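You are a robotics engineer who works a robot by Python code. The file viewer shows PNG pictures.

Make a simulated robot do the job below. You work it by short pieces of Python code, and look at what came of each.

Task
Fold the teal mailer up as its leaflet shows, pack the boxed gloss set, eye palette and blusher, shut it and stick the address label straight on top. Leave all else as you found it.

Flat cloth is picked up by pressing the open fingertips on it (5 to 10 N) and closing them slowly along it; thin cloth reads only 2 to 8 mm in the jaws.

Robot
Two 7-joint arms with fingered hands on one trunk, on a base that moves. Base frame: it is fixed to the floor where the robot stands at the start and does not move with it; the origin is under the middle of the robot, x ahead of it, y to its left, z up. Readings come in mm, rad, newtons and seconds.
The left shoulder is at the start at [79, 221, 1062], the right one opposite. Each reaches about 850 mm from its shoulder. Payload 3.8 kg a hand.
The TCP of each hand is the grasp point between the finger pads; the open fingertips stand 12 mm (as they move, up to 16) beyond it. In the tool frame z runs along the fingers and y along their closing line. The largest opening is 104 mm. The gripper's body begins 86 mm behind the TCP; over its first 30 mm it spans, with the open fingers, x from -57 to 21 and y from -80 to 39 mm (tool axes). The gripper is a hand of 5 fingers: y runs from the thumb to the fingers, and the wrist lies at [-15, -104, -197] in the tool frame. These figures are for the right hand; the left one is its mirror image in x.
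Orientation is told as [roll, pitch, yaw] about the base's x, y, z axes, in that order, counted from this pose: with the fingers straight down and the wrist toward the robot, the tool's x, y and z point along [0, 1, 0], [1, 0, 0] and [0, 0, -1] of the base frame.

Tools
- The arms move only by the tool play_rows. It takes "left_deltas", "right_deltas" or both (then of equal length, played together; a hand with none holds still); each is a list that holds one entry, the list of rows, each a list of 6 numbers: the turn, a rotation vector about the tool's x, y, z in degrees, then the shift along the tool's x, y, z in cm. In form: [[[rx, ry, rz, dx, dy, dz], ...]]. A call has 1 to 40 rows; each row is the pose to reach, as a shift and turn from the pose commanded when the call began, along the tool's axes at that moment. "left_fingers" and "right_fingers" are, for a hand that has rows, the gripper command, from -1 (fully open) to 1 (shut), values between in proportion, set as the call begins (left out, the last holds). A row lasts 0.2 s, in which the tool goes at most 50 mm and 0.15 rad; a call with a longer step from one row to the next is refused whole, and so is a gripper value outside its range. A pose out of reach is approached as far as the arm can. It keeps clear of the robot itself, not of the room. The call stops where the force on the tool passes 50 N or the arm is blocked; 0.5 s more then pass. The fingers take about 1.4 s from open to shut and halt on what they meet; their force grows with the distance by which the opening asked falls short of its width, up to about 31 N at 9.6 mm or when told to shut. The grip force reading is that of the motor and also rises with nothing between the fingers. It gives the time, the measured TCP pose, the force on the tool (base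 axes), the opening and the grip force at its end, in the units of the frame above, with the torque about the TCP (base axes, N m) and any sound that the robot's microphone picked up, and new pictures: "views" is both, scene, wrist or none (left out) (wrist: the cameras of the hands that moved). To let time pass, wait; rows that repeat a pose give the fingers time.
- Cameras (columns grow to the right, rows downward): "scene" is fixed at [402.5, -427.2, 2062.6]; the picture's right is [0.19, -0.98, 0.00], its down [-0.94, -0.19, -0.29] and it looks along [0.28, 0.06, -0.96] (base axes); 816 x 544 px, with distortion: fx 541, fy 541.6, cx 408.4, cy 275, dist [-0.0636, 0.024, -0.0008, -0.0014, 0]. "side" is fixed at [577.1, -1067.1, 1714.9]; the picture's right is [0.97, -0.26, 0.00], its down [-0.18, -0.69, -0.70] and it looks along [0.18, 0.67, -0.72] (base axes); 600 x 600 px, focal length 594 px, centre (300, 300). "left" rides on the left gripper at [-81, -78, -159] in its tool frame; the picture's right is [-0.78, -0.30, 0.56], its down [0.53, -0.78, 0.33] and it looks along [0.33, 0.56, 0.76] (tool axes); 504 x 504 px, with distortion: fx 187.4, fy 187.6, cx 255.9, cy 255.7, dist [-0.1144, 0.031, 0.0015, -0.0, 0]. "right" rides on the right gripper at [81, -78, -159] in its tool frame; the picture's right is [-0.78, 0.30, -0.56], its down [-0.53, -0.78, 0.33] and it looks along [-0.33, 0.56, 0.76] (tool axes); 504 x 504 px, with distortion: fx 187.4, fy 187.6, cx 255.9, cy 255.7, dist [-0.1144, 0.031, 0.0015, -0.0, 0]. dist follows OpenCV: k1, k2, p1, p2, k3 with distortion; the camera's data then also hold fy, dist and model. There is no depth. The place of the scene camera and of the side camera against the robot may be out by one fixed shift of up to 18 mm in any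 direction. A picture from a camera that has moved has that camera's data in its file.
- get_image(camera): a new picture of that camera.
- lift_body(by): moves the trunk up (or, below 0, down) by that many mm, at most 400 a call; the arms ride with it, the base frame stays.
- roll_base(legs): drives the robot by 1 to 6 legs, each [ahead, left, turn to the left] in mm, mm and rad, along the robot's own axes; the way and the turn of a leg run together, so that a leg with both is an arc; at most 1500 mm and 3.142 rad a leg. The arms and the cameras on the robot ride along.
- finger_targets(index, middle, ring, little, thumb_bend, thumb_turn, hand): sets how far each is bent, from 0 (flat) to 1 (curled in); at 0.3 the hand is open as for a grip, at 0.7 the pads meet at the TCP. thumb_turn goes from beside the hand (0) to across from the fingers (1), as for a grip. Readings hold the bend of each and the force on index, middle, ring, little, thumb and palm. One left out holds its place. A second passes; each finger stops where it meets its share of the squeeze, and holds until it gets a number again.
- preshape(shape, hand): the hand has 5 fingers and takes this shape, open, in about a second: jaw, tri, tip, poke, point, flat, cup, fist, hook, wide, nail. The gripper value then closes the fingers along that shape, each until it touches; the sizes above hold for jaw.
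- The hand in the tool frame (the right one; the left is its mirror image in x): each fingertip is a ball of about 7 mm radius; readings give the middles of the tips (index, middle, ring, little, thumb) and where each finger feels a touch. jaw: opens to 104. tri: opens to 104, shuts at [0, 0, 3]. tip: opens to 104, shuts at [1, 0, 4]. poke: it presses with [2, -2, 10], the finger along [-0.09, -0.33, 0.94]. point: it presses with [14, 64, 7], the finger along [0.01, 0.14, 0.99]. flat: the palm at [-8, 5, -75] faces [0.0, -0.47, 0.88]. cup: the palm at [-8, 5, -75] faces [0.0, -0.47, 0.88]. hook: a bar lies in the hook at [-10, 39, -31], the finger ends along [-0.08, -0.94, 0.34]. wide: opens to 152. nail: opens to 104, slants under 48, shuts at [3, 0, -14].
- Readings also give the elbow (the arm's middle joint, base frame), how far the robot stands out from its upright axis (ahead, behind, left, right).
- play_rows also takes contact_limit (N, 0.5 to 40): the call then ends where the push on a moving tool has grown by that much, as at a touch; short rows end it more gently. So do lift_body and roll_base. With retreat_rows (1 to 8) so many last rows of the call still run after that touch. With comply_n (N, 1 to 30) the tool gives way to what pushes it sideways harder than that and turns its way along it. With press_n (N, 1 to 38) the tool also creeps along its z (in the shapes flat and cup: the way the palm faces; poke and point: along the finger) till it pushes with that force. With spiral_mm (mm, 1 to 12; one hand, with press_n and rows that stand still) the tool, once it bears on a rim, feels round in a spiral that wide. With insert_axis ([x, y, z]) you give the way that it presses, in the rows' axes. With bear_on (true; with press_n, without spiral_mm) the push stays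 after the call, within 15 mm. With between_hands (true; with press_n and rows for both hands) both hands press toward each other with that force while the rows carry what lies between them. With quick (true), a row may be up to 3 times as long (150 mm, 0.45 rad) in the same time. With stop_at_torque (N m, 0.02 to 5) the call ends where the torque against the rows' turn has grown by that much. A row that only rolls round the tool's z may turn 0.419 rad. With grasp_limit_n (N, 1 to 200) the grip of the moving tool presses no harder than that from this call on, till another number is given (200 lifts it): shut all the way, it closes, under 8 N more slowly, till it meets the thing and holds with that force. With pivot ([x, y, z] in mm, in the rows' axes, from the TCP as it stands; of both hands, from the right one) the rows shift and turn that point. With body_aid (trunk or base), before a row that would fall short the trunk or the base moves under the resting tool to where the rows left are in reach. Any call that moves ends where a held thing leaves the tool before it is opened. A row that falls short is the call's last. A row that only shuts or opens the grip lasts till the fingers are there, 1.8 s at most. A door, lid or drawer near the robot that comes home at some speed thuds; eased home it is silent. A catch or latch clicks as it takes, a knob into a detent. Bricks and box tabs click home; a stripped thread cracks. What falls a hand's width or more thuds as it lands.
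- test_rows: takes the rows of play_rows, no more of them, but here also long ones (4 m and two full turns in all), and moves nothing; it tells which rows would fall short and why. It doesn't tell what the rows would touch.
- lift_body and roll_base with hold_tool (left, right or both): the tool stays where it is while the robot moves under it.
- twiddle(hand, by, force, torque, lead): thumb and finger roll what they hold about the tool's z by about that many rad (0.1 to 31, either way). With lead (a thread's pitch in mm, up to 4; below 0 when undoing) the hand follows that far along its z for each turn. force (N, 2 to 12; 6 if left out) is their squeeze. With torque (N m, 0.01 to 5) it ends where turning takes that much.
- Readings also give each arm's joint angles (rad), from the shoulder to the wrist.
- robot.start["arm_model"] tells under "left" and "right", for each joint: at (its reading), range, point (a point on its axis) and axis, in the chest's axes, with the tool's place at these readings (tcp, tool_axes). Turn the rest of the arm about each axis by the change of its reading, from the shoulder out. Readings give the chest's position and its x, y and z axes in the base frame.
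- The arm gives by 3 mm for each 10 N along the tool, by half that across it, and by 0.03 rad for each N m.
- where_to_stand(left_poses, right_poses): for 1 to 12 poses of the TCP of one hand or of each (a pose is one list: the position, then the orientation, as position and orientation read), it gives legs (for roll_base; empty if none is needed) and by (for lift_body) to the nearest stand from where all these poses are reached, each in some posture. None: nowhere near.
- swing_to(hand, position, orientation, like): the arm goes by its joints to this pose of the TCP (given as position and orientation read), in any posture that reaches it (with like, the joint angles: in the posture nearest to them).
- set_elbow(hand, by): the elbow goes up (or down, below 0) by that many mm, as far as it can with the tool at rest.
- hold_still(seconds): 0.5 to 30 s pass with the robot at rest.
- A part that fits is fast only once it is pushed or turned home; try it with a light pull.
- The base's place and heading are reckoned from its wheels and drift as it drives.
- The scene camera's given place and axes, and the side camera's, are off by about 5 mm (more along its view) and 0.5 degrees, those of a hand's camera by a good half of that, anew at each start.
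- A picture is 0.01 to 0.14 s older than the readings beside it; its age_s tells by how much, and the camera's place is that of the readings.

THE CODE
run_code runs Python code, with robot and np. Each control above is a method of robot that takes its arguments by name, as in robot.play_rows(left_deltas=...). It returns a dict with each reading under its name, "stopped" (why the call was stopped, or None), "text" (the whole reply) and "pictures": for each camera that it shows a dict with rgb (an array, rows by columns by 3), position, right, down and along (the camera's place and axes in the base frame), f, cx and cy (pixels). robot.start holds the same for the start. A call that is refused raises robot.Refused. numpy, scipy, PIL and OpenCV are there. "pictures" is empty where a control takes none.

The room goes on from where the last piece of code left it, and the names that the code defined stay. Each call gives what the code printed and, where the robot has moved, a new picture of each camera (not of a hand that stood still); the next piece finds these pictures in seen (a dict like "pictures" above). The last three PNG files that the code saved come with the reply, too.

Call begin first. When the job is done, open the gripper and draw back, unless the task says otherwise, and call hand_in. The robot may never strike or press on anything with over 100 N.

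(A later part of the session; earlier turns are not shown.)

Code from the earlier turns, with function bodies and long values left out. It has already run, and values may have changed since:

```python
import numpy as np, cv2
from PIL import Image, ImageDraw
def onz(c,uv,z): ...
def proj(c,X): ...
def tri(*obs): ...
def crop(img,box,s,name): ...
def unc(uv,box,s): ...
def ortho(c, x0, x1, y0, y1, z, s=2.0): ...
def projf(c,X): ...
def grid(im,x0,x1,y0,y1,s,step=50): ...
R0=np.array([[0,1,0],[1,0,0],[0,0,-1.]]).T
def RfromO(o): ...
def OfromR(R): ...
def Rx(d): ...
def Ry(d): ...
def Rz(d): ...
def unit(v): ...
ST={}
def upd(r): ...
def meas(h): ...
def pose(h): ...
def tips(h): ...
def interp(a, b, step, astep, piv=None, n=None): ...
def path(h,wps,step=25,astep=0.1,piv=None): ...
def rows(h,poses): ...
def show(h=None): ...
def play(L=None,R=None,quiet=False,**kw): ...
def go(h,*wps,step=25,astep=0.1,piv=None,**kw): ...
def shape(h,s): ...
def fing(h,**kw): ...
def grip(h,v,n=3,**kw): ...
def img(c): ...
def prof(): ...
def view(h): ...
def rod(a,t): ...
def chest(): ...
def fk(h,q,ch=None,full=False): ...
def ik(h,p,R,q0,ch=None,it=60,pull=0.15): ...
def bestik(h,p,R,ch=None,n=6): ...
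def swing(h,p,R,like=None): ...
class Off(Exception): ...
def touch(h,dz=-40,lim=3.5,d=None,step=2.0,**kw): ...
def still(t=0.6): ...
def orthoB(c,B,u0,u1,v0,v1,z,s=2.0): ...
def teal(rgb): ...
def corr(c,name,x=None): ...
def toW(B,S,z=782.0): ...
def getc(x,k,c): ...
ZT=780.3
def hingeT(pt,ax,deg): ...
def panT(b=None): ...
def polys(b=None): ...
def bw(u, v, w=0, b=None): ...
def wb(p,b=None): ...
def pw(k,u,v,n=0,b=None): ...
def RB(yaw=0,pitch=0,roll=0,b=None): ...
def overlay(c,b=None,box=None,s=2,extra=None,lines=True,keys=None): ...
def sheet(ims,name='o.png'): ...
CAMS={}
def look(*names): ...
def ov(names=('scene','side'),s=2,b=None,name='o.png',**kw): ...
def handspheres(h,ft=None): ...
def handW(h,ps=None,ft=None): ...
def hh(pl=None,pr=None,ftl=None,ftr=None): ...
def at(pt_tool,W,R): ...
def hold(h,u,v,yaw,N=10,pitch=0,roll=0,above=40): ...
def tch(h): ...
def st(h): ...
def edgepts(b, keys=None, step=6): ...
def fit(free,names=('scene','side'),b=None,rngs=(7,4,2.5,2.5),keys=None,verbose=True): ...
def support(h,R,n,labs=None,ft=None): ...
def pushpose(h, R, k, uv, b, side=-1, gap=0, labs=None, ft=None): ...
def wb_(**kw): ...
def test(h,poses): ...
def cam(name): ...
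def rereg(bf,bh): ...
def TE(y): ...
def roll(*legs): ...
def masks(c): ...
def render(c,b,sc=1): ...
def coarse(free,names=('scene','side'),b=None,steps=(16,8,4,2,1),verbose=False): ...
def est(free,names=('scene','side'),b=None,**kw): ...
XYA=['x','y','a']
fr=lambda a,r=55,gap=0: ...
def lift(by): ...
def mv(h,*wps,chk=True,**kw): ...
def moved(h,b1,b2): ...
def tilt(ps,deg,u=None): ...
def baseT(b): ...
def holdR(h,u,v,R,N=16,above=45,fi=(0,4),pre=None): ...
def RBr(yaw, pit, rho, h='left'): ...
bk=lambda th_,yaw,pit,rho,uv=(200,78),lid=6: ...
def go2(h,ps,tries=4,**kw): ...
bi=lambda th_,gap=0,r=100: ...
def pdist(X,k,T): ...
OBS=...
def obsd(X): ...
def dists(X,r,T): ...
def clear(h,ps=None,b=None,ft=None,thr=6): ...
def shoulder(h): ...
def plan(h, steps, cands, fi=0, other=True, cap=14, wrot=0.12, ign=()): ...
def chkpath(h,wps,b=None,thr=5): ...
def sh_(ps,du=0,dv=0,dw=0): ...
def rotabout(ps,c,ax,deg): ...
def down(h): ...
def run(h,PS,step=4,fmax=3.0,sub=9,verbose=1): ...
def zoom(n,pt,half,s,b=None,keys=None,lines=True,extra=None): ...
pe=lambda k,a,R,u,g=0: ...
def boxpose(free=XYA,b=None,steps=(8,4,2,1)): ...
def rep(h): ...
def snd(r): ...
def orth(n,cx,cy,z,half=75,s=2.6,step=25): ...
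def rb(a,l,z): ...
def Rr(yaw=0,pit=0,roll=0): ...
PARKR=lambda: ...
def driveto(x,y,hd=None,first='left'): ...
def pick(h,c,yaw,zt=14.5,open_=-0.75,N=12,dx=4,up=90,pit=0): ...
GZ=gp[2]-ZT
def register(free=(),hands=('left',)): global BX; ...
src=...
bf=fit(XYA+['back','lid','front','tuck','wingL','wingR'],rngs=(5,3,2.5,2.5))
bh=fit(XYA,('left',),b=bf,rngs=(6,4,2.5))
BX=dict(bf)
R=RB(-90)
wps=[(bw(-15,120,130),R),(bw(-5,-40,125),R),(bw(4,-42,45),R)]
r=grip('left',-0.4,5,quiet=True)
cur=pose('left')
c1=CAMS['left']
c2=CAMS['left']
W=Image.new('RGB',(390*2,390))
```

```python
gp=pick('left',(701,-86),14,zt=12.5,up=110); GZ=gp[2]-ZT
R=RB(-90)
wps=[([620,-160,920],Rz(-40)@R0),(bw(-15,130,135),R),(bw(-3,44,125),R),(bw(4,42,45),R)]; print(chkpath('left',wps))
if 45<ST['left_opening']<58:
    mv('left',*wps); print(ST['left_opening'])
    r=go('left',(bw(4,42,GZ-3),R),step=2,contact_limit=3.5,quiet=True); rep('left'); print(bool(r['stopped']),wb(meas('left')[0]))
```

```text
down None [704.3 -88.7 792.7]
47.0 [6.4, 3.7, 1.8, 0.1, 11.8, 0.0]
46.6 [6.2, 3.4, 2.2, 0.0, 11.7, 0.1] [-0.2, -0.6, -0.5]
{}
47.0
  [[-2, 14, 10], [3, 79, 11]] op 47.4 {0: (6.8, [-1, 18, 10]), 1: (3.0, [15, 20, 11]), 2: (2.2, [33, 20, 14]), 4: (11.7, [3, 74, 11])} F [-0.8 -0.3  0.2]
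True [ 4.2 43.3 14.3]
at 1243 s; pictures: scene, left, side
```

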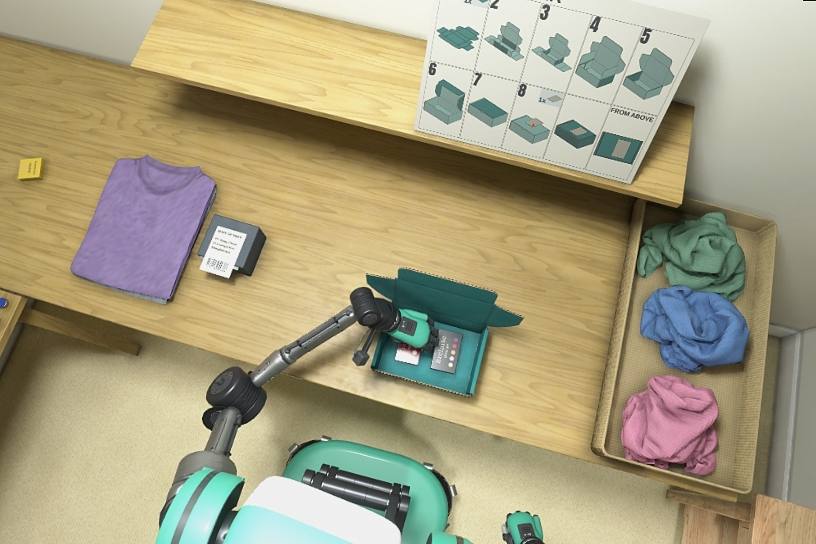

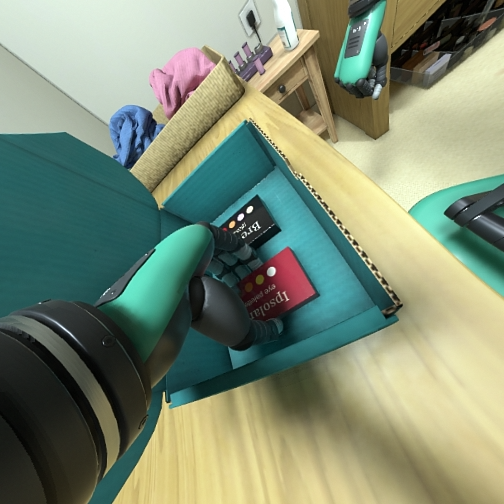

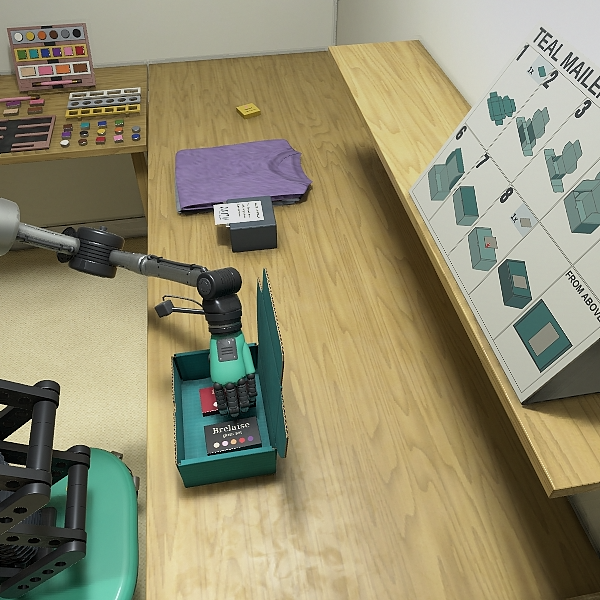

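```python
r=grip('left',-0.25,5,quiet=True); print(ST['left_opening'],snd(r))
cur=pose('left'); go('left',sh_(cur,0,0,25),step=5)
mv('left',sh_(cur,-8,0,115),(bw(-25,170,160),RB(-80)),(rb(500,260,990),Rr(-10,-10)))
look()
print(tri((CAMS['scene'],(35,299)),(CAMS['side'],(146,146))), onz(CAMS['side'],(2,158),775))
Rg=Rz(16)@R0; w=np.array([870,695,795.])+Rg@[15,-104,-197]; print('wrist',w,ST['stands out'])
for bx,by in ((220,130),(240,170)):
    cp,cR=chest(); X,Y,H=ST['robot x, y, heading']; ch=(cp+[bx-X,by-Y,0],cR)
    q,e,mg=ik('left',np.array([870,695,795.]),Rg,ST['left_joint angles'],ch); print(np.degrees(q).round(),round(e),round(mg),fk('left',q,ch,True)[2][3])
```

```text
66.1 []
(array([532.9, 537.9, 792.9]), np.float64(1.7360814832579525)) [120.7 610.4 775. ]
wrist [765.9 680.8 992. ] [572.0, 366.0, 542.0, 568.0]
[ 55.  51. -16.  49.  49. -58.  -3.] 0 47 [460.3 556.9 984.7]
[ 43.  55. -15.  67.  49. -60.  10.] 0 55 [443.4 614.6 972.5]
at 1251 s; pictures: scene, left, side
```

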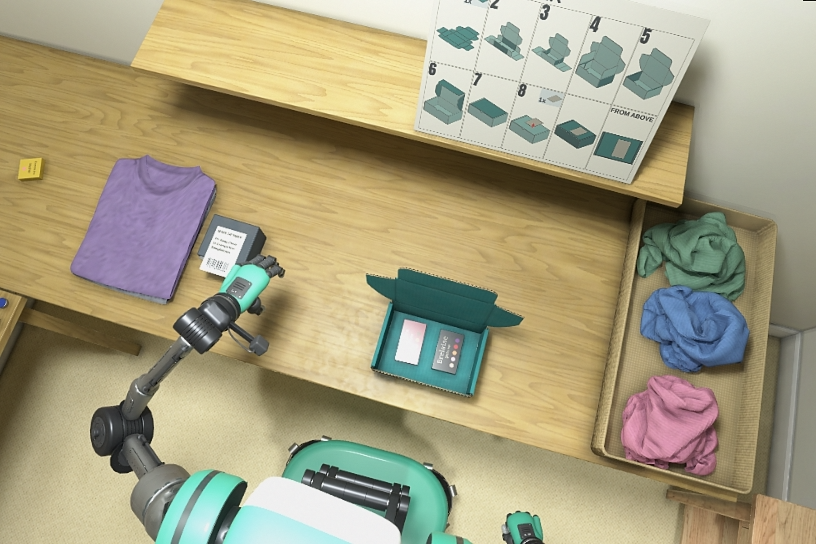

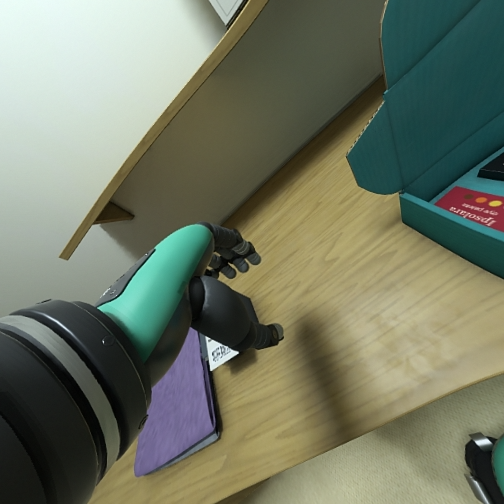

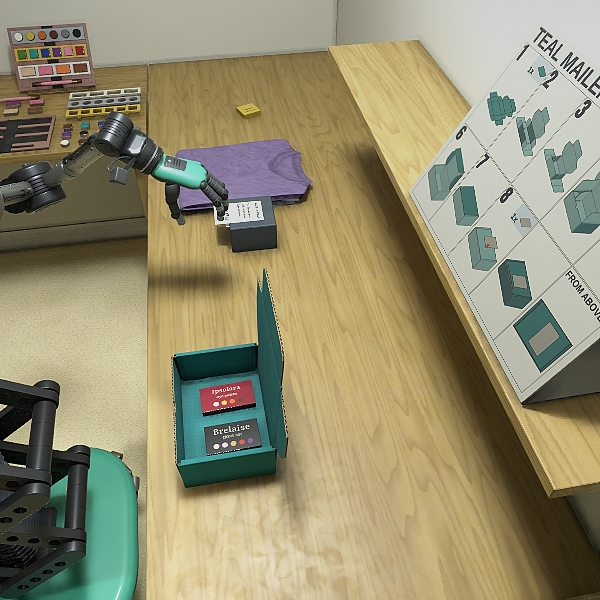

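```python
print(ST['left_elbow'])
driveto(230,140); print(ST['left_elbow'])
mv('left',([800,600,930],Rz(5)@R0),left_fingers=-0.8); look('left'); c1=CAMS['left']
mv('left',([845,685,855],Rz(16)@R0)); look('left'); c2=CAMS['left']; show('left'); print(ST['left_elbow'])
W=Image.new('RGB',(390*2,390))
for i,c in enumerate((c1,c2)): CAMS['t']=c; W.paste(orth('t',870,690,798),(390*i,0))
W.save('o.png')
```

```text
[303.3, 108.8, 969.9]
roll None [227.8, 132.7, -0.053]
[422.1, 585.5, 968.8]
L p [844.8 682.5 854.5] o [ 0.2 -0.2 15.9] F [0.7 1.4 0.1] open 94.4 ff [0.0, 0.1, 0.0, 0.0, 0.0, 0.0] q [ 43  56  -6  71  48 -69   6]
[431.8, 590.0, 977.3]
at 1260 s; pictures: scene, right, left, side, o.png
```

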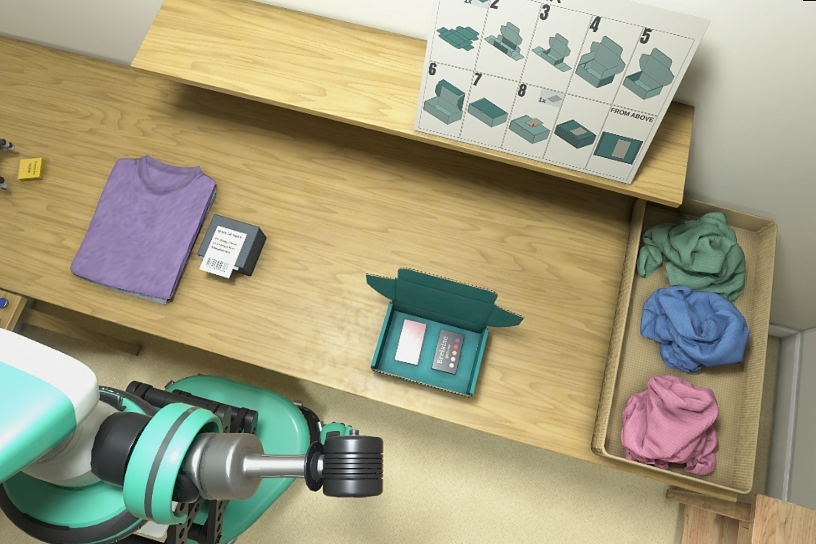

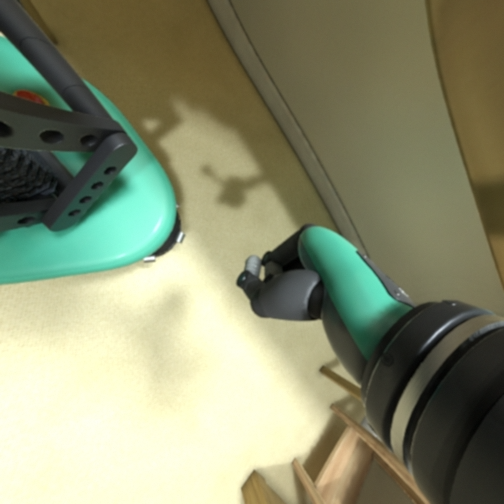

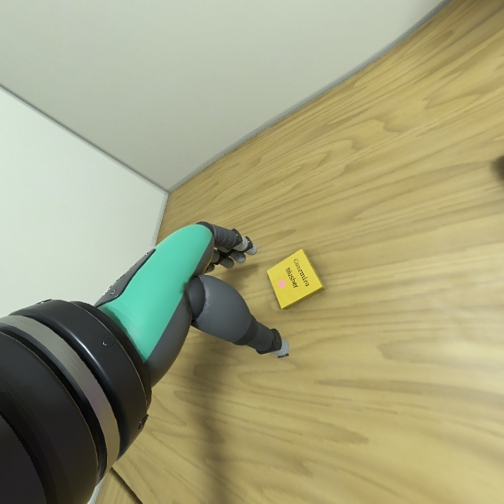

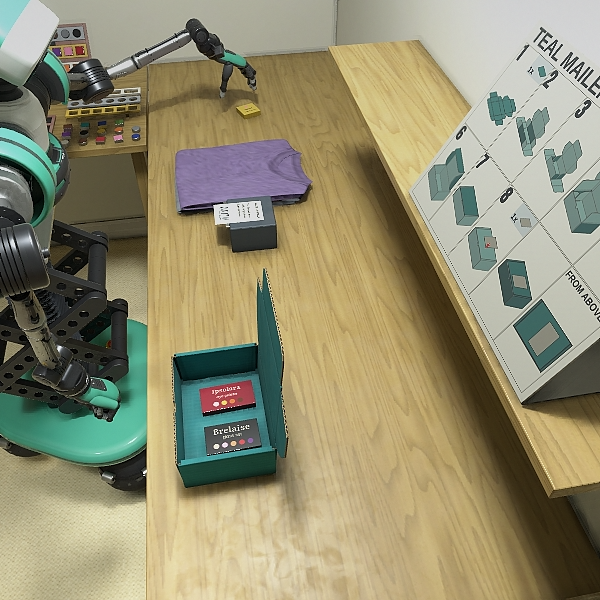

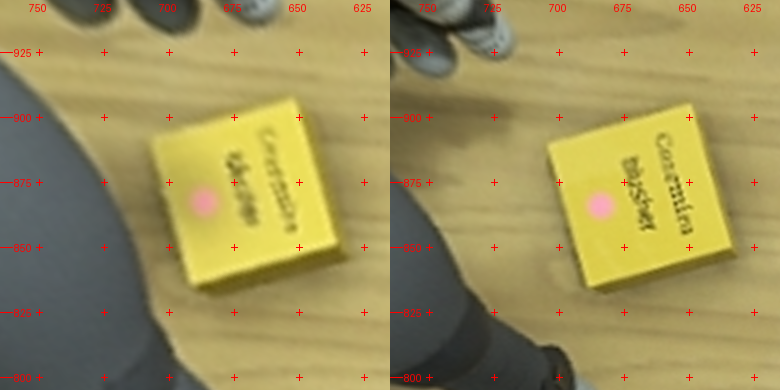

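```python
import inspect
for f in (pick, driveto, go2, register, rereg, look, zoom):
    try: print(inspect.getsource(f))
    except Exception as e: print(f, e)
show()
print(BX)
```

```text
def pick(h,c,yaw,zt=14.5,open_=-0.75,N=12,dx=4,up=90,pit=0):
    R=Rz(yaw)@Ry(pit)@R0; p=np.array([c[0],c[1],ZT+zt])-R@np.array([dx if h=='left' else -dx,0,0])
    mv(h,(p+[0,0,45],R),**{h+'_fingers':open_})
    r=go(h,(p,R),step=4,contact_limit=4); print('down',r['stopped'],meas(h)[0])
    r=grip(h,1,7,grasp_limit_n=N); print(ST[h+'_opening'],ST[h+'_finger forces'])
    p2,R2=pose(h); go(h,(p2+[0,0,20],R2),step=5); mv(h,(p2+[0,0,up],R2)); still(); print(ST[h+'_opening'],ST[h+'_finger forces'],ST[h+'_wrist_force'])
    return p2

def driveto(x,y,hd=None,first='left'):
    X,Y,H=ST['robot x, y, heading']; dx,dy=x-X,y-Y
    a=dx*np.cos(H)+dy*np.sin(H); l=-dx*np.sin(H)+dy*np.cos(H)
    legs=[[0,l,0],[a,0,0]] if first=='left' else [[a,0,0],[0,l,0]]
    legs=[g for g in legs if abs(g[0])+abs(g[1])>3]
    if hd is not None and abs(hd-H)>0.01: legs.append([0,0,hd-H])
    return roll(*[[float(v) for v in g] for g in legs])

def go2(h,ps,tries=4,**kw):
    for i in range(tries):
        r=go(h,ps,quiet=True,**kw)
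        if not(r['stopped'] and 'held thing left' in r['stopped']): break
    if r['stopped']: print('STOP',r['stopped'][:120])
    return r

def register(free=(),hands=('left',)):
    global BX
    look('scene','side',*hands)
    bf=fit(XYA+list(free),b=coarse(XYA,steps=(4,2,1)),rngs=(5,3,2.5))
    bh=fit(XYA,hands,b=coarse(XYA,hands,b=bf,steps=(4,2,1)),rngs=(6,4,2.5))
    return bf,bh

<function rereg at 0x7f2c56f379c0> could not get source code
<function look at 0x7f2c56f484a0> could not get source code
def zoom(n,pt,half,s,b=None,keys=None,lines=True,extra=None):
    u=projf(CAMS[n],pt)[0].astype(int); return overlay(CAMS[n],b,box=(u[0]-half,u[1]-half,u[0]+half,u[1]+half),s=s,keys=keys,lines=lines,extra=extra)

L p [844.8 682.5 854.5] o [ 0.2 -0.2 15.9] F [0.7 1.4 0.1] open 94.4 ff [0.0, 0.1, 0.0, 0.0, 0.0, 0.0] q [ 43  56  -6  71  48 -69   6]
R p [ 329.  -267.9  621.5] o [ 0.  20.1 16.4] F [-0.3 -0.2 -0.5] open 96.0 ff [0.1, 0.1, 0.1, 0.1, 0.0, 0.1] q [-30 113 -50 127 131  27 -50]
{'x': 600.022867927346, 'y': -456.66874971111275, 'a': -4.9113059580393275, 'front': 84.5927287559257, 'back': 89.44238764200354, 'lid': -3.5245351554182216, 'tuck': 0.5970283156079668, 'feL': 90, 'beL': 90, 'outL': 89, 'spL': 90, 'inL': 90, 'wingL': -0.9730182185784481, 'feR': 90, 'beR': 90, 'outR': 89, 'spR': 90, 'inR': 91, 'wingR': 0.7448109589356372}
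at 1260 s; pictures: none, as the robot has not moved
```

```python
look('left','scene','side')
from PIL import Image
Image.fromarray(CAMS['left']['rgb']).resize((1008,1008),Image.BICUBIC).save('a.png')
Image.fromarray(CAMS['scene']['rgb']).resize((1632,1088),Image.BICUBIC).save('b.png')
import glob
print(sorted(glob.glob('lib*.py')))
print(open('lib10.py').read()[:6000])
```

```text
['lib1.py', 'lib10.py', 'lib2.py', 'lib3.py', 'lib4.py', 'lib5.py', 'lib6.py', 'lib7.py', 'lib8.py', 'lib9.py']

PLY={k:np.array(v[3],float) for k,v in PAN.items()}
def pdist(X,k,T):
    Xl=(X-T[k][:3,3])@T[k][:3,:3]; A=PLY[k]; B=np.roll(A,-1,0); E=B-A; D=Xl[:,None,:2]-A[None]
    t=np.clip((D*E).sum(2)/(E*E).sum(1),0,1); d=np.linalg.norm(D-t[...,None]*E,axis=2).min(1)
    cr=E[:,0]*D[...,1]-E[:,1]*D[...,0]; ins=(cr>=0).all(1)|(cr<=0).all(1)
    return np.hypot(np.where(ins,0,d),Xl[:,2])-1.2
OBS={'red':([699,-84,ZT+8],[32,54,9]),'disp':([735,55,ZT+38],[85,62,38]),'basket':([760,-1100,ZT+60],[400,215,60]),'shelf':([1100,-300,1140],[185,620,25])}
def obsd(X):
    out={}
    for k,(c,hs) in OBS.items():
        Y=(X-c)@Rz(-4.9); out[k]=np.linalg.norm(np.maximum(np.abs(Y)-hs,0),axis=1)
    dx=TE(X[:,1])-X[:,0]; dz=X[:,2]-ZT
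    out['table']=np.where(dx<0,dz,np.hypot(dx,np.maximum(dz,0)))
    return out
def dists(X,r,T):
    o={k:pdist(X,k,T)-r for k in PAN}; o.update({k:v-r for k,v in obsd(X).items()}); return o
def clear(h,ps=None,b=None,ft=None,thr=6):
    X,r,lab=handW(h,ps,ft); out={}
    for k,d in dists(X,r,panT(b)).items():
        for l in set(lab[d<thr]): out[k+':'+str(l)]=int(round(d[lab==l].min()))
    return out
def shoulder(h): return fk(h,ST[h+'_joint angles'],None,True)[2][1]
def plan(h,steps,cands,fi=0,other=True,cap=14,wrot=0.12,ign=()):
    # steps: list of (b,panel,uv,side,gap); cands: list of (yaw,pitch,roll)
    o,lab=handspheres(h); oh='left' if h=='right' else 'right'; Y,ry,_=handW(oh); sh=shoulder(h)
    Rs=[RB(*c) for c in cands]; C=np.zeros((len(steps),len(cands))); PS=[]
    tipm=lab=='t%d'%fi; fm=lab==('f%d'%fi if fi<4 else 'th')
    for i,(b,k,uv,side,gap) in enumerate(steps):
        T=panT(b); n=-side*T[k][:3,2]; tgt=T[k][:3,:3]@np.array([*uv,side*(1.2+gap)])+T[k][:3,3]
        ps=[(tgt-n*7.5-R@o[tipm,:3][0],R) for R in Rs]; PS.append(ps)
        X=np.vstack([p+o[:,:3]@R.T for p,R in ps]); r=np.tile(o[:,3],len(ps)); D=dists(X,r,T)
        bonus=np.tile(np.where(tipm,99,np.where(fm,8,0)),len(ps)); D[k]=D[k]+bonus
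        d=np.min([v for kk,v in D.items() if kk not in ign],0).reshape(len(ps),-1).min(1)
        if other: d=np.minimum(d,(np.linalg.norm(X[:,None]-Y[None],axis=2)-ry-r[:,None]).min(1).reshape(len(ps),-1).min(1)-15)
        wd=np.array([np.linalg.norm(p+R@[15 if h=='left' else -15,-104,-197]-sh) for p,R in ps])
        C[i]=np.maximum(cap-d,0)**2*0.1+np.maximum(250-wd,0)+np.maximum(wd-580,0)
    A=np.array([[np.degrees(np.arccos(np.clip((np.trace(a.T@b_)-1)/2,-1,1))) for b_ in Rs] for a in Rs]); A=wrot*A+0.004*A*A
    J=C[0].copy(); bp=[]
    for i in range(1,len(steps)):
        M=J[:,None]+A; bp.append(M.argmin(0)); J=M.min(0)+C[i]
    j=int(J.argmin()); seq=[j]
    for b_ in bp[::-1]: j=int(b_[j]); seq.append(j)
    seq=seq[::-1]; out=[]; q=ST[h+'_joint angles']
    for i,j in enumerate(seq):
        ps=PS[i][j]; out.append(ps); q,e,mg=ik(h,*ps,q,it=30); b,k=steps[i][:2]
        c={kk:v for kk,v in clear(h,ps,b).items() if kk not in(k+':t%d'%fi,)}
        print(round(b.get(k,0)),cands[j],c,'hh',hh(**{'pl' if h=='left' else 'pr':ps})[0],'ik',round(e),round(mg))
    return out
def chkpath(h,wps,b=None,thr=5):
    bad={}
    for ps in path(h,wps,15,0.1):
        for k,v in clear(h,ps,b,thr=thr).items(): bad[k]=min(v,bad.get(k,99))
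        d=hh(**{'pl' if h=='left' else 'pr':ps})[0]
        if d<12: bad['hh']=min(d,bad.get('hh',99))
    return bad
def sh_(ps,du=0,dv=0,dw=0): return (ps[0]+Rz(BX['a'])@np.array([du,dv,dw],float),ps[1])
at 1260 s; pictures: a.png, b.png
```

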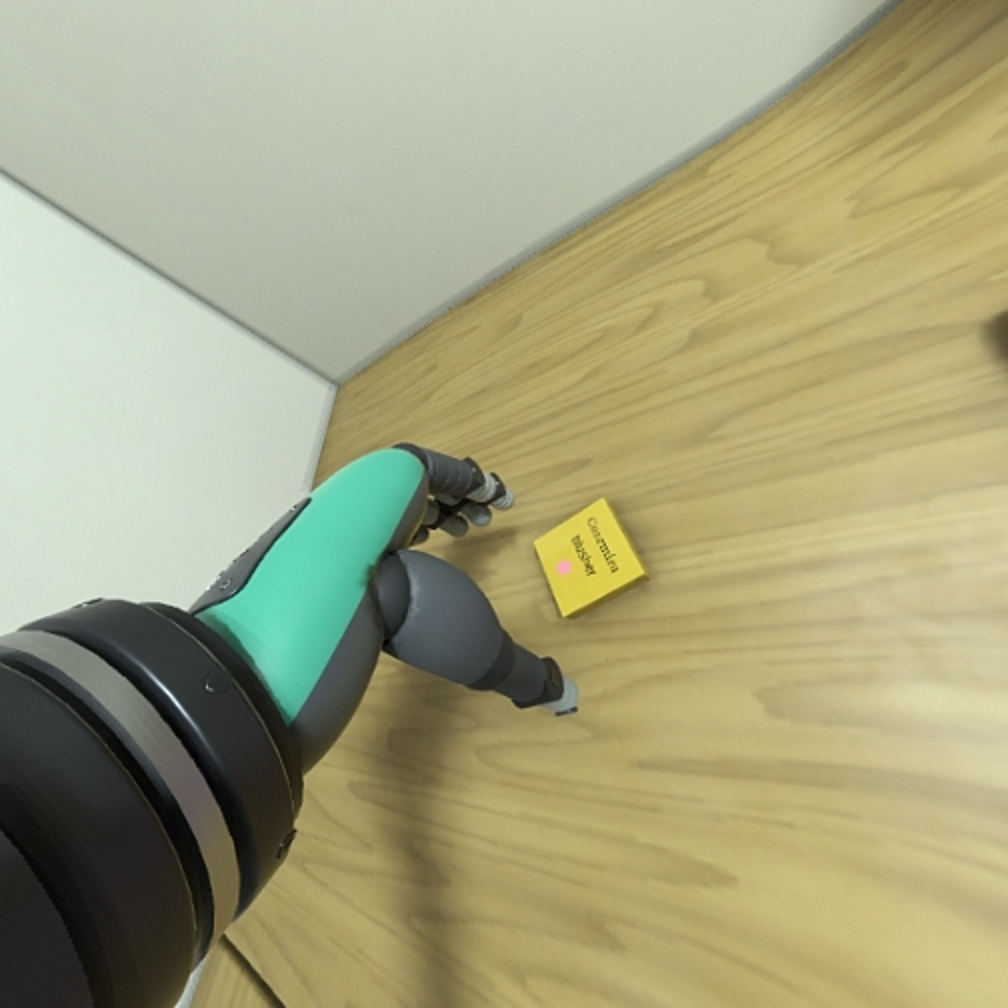

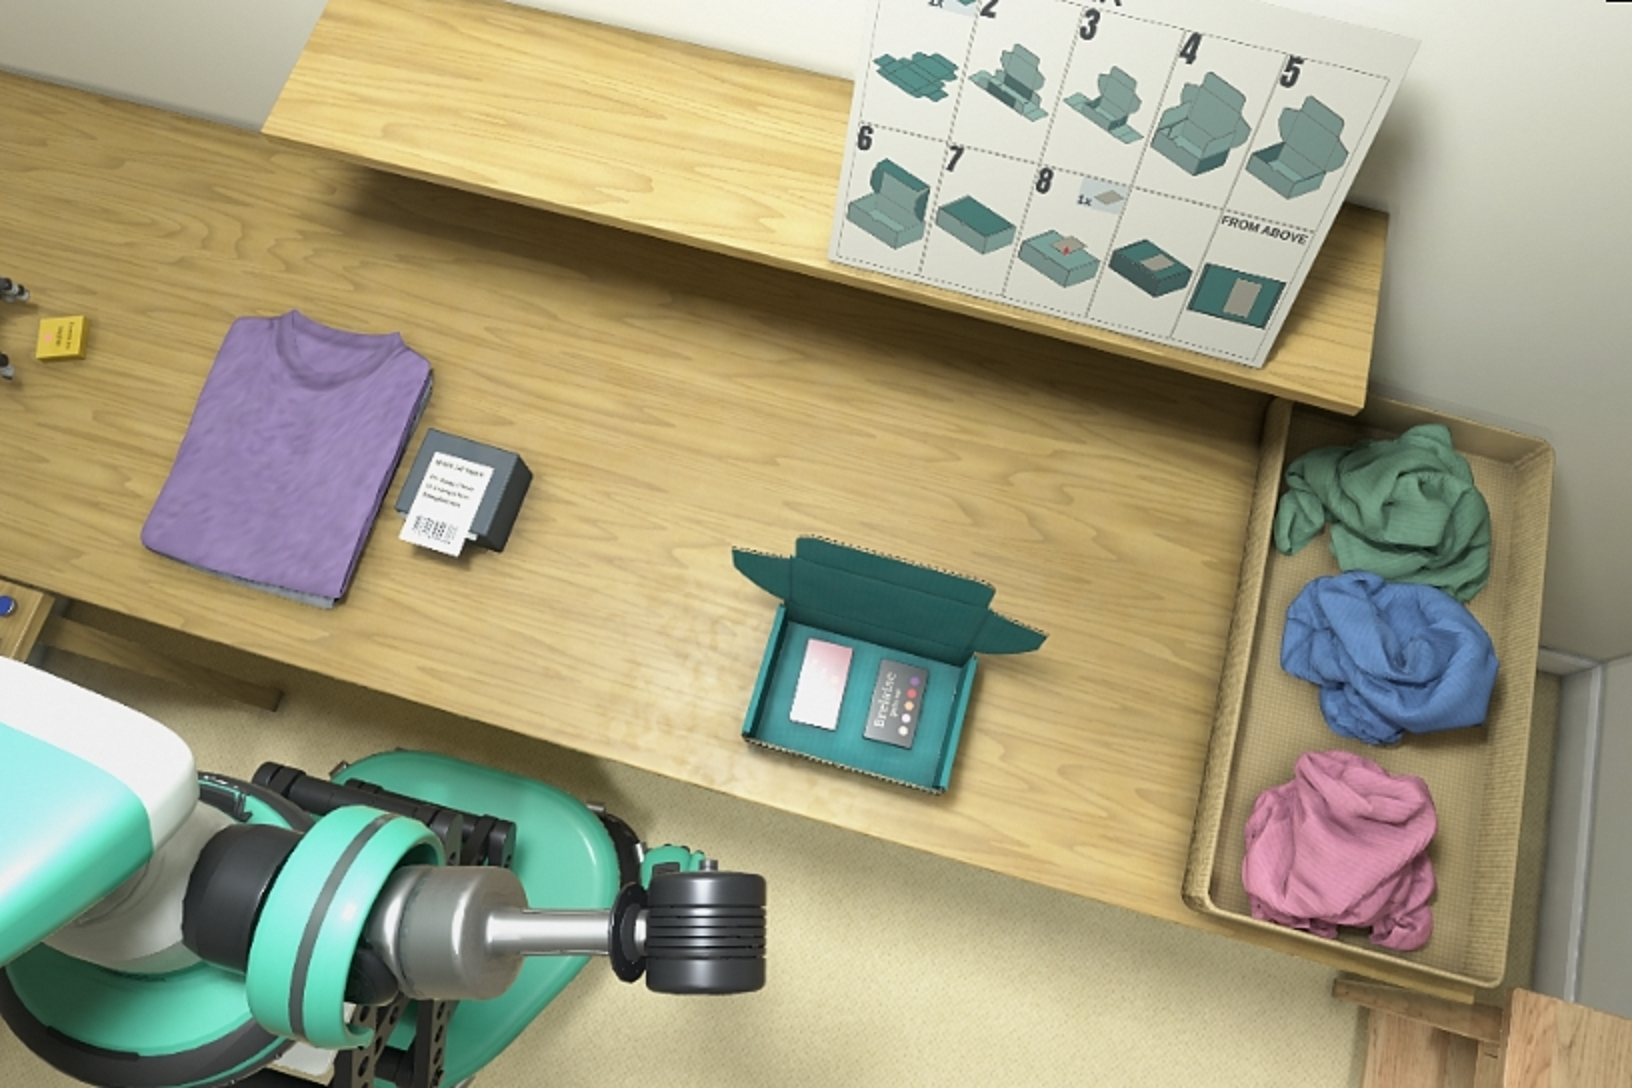

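```python
gp=pick('left',(870,668),16,zt=14,up=110)
print(gp); show()
```

```text
down None [869.5 664.  793.4]
52.5 [6.1, 2.9, 1.9, 0.0, 11.0, 0.0]
52.1 [6.1, 3.0, 1.9, 0.1, 11.1, 0.1] [0.3, -0.5, -0.5]
[869.6 664.1 793.4]
L p [870.1 663.3 901.9] o [-0.2 -0.1 16.3] F [ 0.3 -0.5 -0.5] open 52.1 ff [6.1, 3.0, 1.9, 0.1, 11.1, 0.1] q [ 55  53 -10  68  44 -75   6]
R p [ 329.2 -267.8  621.5] o [ 0.1 20.1 16.5] F [ 0.2 -0.4  0.2] open 96.0 ff [0.0, 0.1, 0.0, 0.1, 0.0, 0.0] q [-30 113 -50 127 131  27 -50]
at 1270 s; pictures: scene, left, side
```

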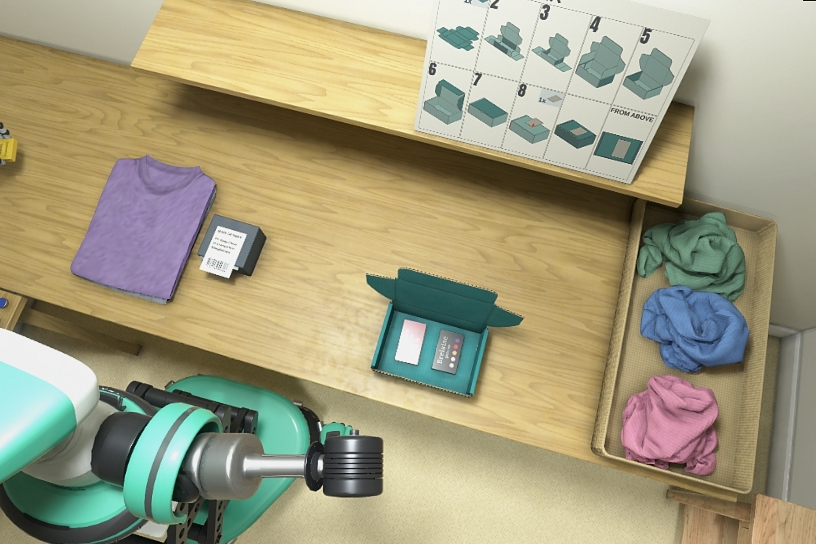

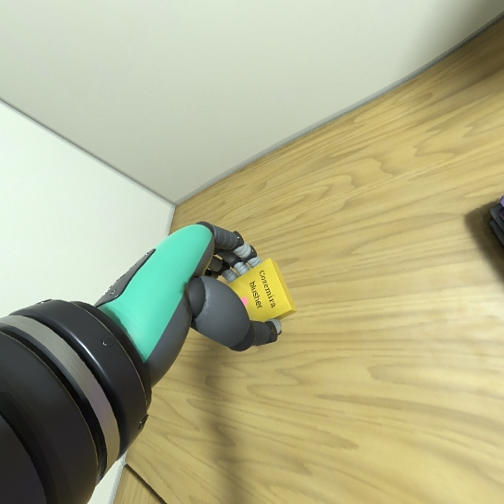

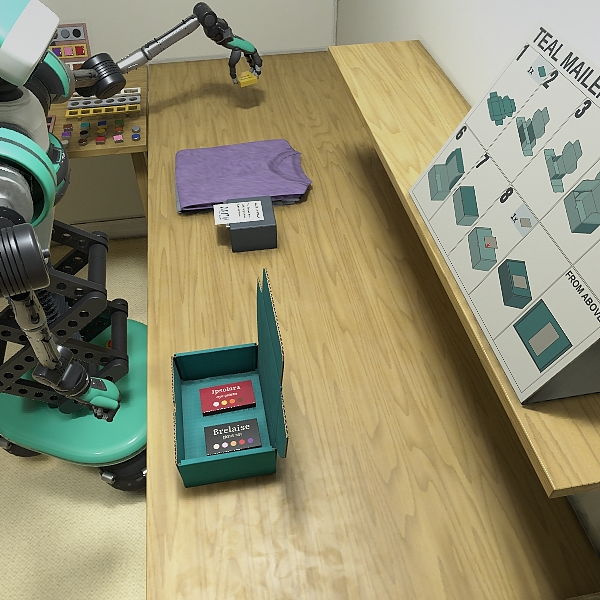

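```python
mv('left',(np.array([860,650,990.]),pose('left')[1]),(rb(530,270,1000),Rr(-50,0)))
show()
r=driveto(100,-340,first='ahead'); print(r['stopped'],ST['robot x, y, heading']); show()
```

```text
L p [ 770.1  375.8 1002.4] o [  0.1   0.3 -53.2] F [-0.1  0.4  0.3] open 52.0 ff [6.2, 3.4, 1.6, 0.0, 11.1, 0.0] q [  58   46  -12  101   77 -100  -20]
R p [ 329.2 -267.8  621.5] o [ 0.1 20.2 16.5] F [-0.1  1.2  0. ] open 96.0 ff [0.1, 0.0, 0.0, 0.0, 0.1, 0.1] q [-30 113 -50 127 131  27 -50]
roll None [97.7, -329.9, -0.061]
None [97.7, -329.9, -0.061]
L p [ 642.7  -94.  1002.6] o [  0.    0.3 -53.2] F [ 0.3 -0.1  0.6] open 52.1 ff [5.9, 4.0, 1.8, 0.1, 11.7, 0.0] q [  58   46  -12  101   77 -100  -20]
R p [ 202.4 -737.3  620.1] o [ 0.1 20.1 16.5] F [-0.3  0.4 -0.6] open 96.0 ff [0.0, 0.1, 0.1, 0.1, 0.0, 0.0] q [-30 113 -50 127 131  27 -50]
at 1278 s; pictures: scene, right, left, side
```

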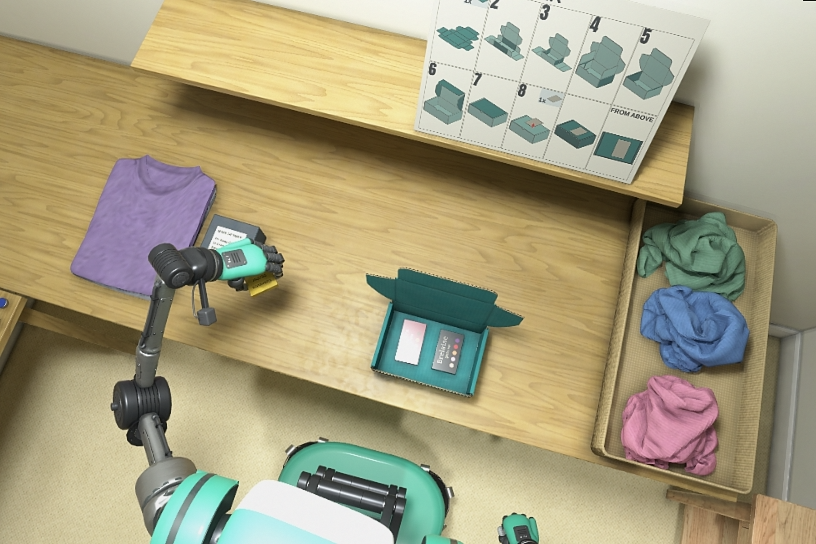

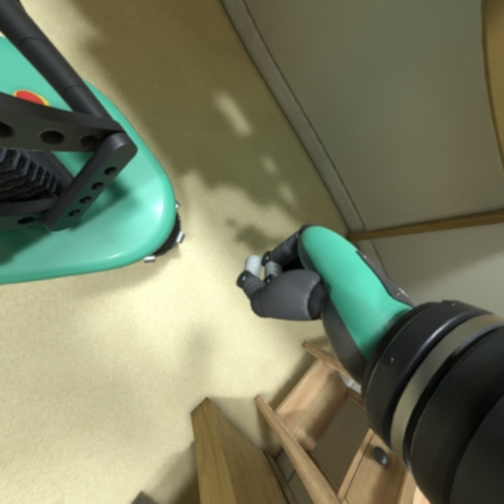

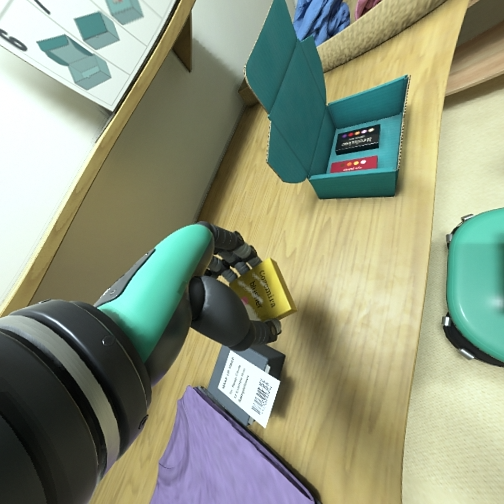

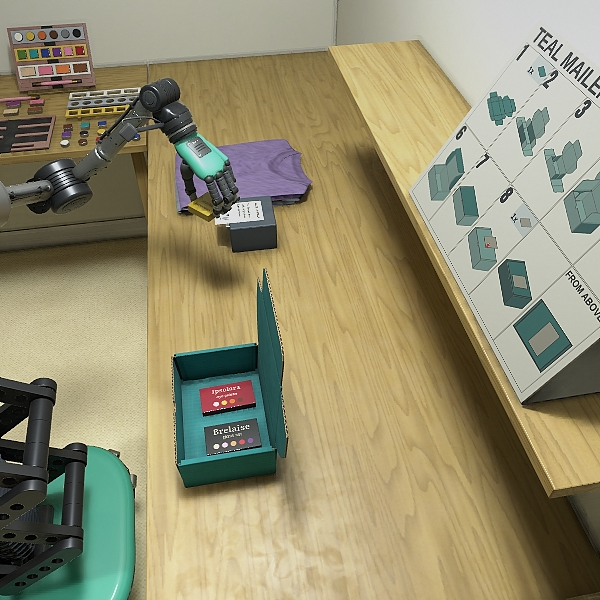

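```python
OBS.pop('red',None)
R=RB(-90)
p1=bw(-30,230,190); p2=bw(-15,60,150)
print(chkpath('left',[(p1,R),(p2,R)],thr=25))
mv('left',(p1,R),(p2,R))
bf,bh=register()
print({k:round(bf[k],1) for k in XYA},{k:round(bh[k],1) for k in XYA})
show()
overlay(CAMS['left'],bf,box=(150,100,450,400),s=3).save('a.png')
zoom('scene',bw(0,0,80),110,4,bf).save('b.png')
```

```text
{}
fit {'x': 597.1, 'y': -454.2, 'a': -4.9} n 505 med 0.31
fit {'x': 600.1, 'y': -459.4, 'a': -4.6} n 170 med 0.17
{'x': 597.1, 'y': -454.2, 'a': -4.9} {'x': 600.1, 'y': -459.4, 'a': -4.6}
L p [ 592.1 -394.3  931.1] o [ -0.1  -0.1 -94.6] F [-0.6  0.2 -0.4] open 52.3 ff [6.5, 3.3, 1.0, 0.1, 11.1, 0.1] q [ 69  16 -44  92  77 -92 -32]
R p [ 202.5 -736.9  620.3] o [ 0.1 20.2 16.5] F [ 0.2  0.7 -0.2] open 96.0 ff [0.0, 0.0, 0.0, 0.0, 0.1, 0.1] q [-30 113 -50 127 131  27 -50]
at 1281 s; pictures: scene, left, side, a.png, b.png
```

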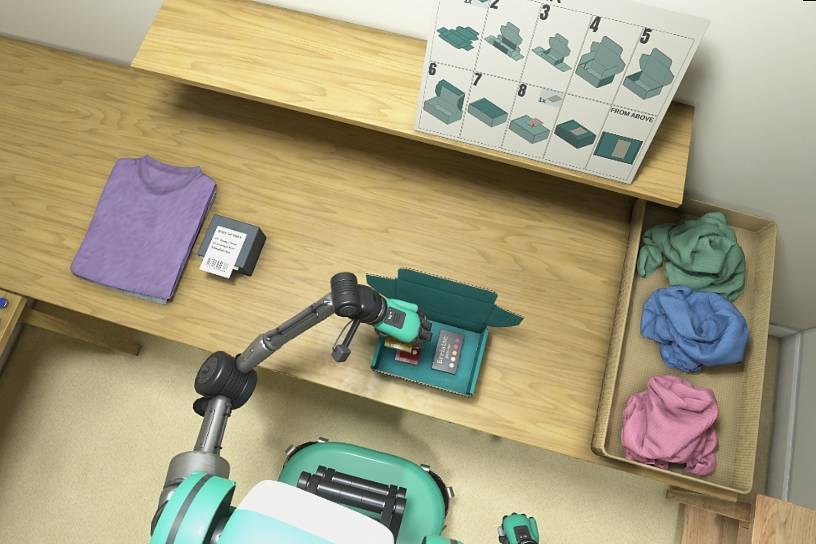

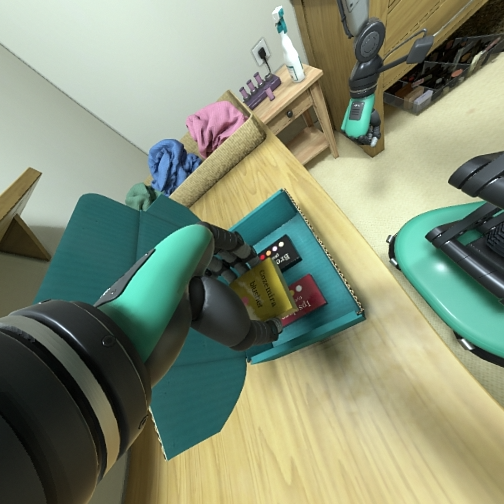

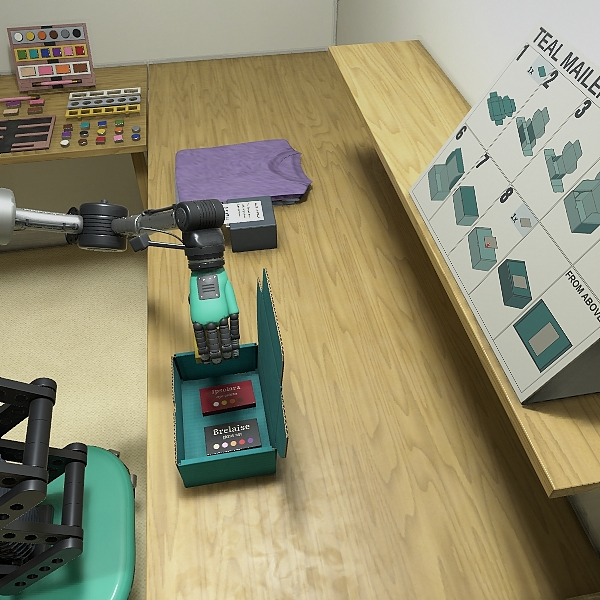

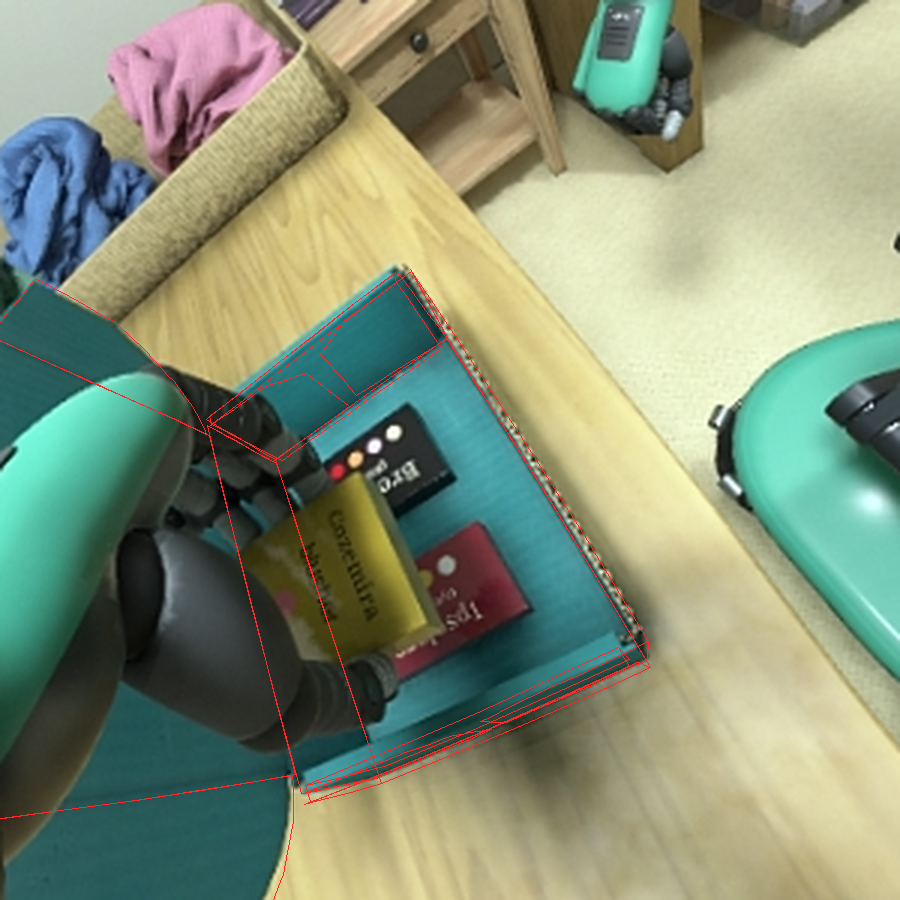

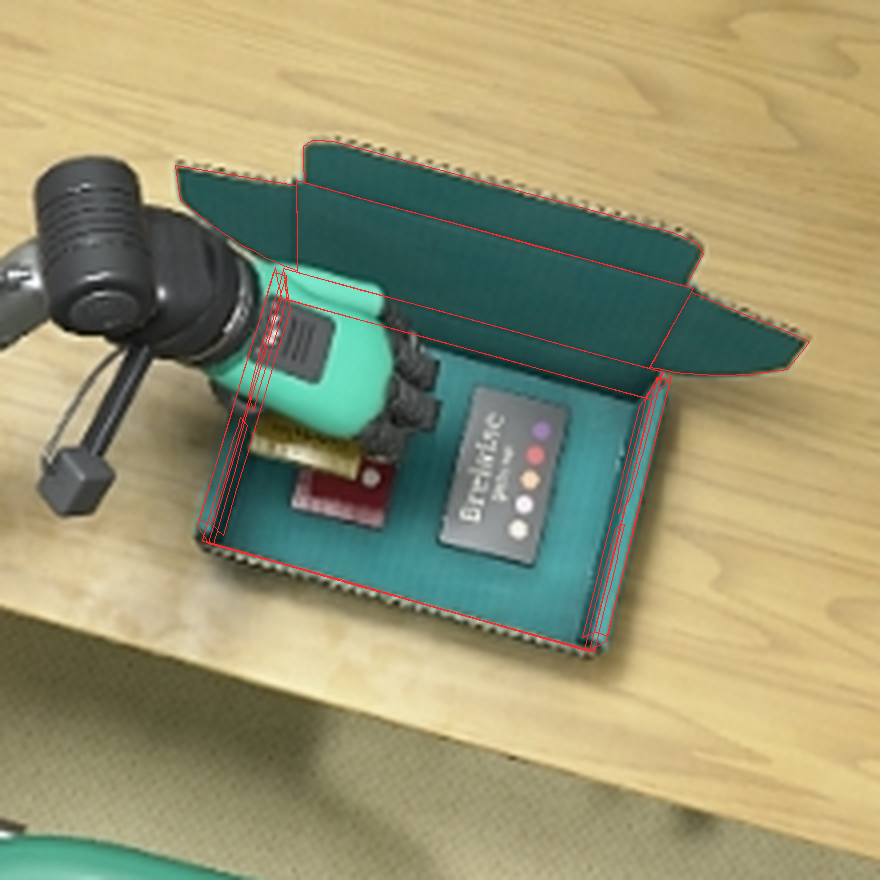

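```python
BX.update(x=599,y=-457,a=-4.8)
R=RB(-90)
pa=bw(2,43,130); pb=bw(2,43,42); pc=bw(2,43,22)
print(pb,pc,chkpath('left',[(pa,R),(pb,R),(pc,R)],thr=25))
mv('left',(pa,R))
r=go('left',(pb,R),step=10,contact_limit=5); print(r['stopped'],meas('left')[0])
if not r['stopped']:
    r=go('left',(pc,R),step=2,contact_limit=3.5); print(r['stopped'],meas('left')[0])
show()
```

```text
[ 604.6 -414.3  823.4] [ 604.6 -414.3  803.4] {'lid:f3': 20, 'spL:t4': 25, 'inL:t4': 23, 'lid:palm': 21, 'spL:th': 8, 'inL:th': 7, 'back:f3': 21, 'back:t3': 24, 'feL:th': 11, 'beL:th': 15, 'outL:th': 15, 'base:t0': 9, 'base:t2': 13, 'base:t4': 10, 'base:t1': 9, 'wingL:wrist': 19, 'table:t0': 12, 'table:t4': 12, 'table:t1': 11, 'base:f1': 18, 'base:t3': 25, 'base:f2': 22, 'base:th': 21, 'base:f0': 19, 'table:t2': 16, 'table:f1': 21, 'table:f2': 25, 'table:th': 24, 'table:f0': 22}
None [ 605.6 -413.3  823.6]
  off left 7.3 mm 0.3 deg
  STOPPED: stopped in row 10 (left hand): the force on the tool changed by as much as was asked; the commanded pose now lies on the row's line, as far along as the tool got
stopped in row 10 (left hand): the force on the tool changed by as much as was asked; the commanded pose now lies on the row's line, as far along as the tool got [ 603.5 -414.5  810.6]
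L p [ 603.5 -414.5  810.6] o [ -0.2   0.1 -94.6] F [ 0.6 -0.2  0.5] open 52.3 ff [6.2, 3.4, 1.4, 0.0, 11.5, 0.1] q [ 60  14 -49  84  71 -80 -42]
R p [ 201.6 -736.5  619.8] o [ 0.1 20.2 16.5] F [ 0.6 -1.1 -0.3] open 96.0 ff [0.0, 0.0, 0.1, 0.0, 0.1, 0.0] q [-30 113 -50 127 131  27 -50]
at 1289 s; pictures: scene, left, side
```

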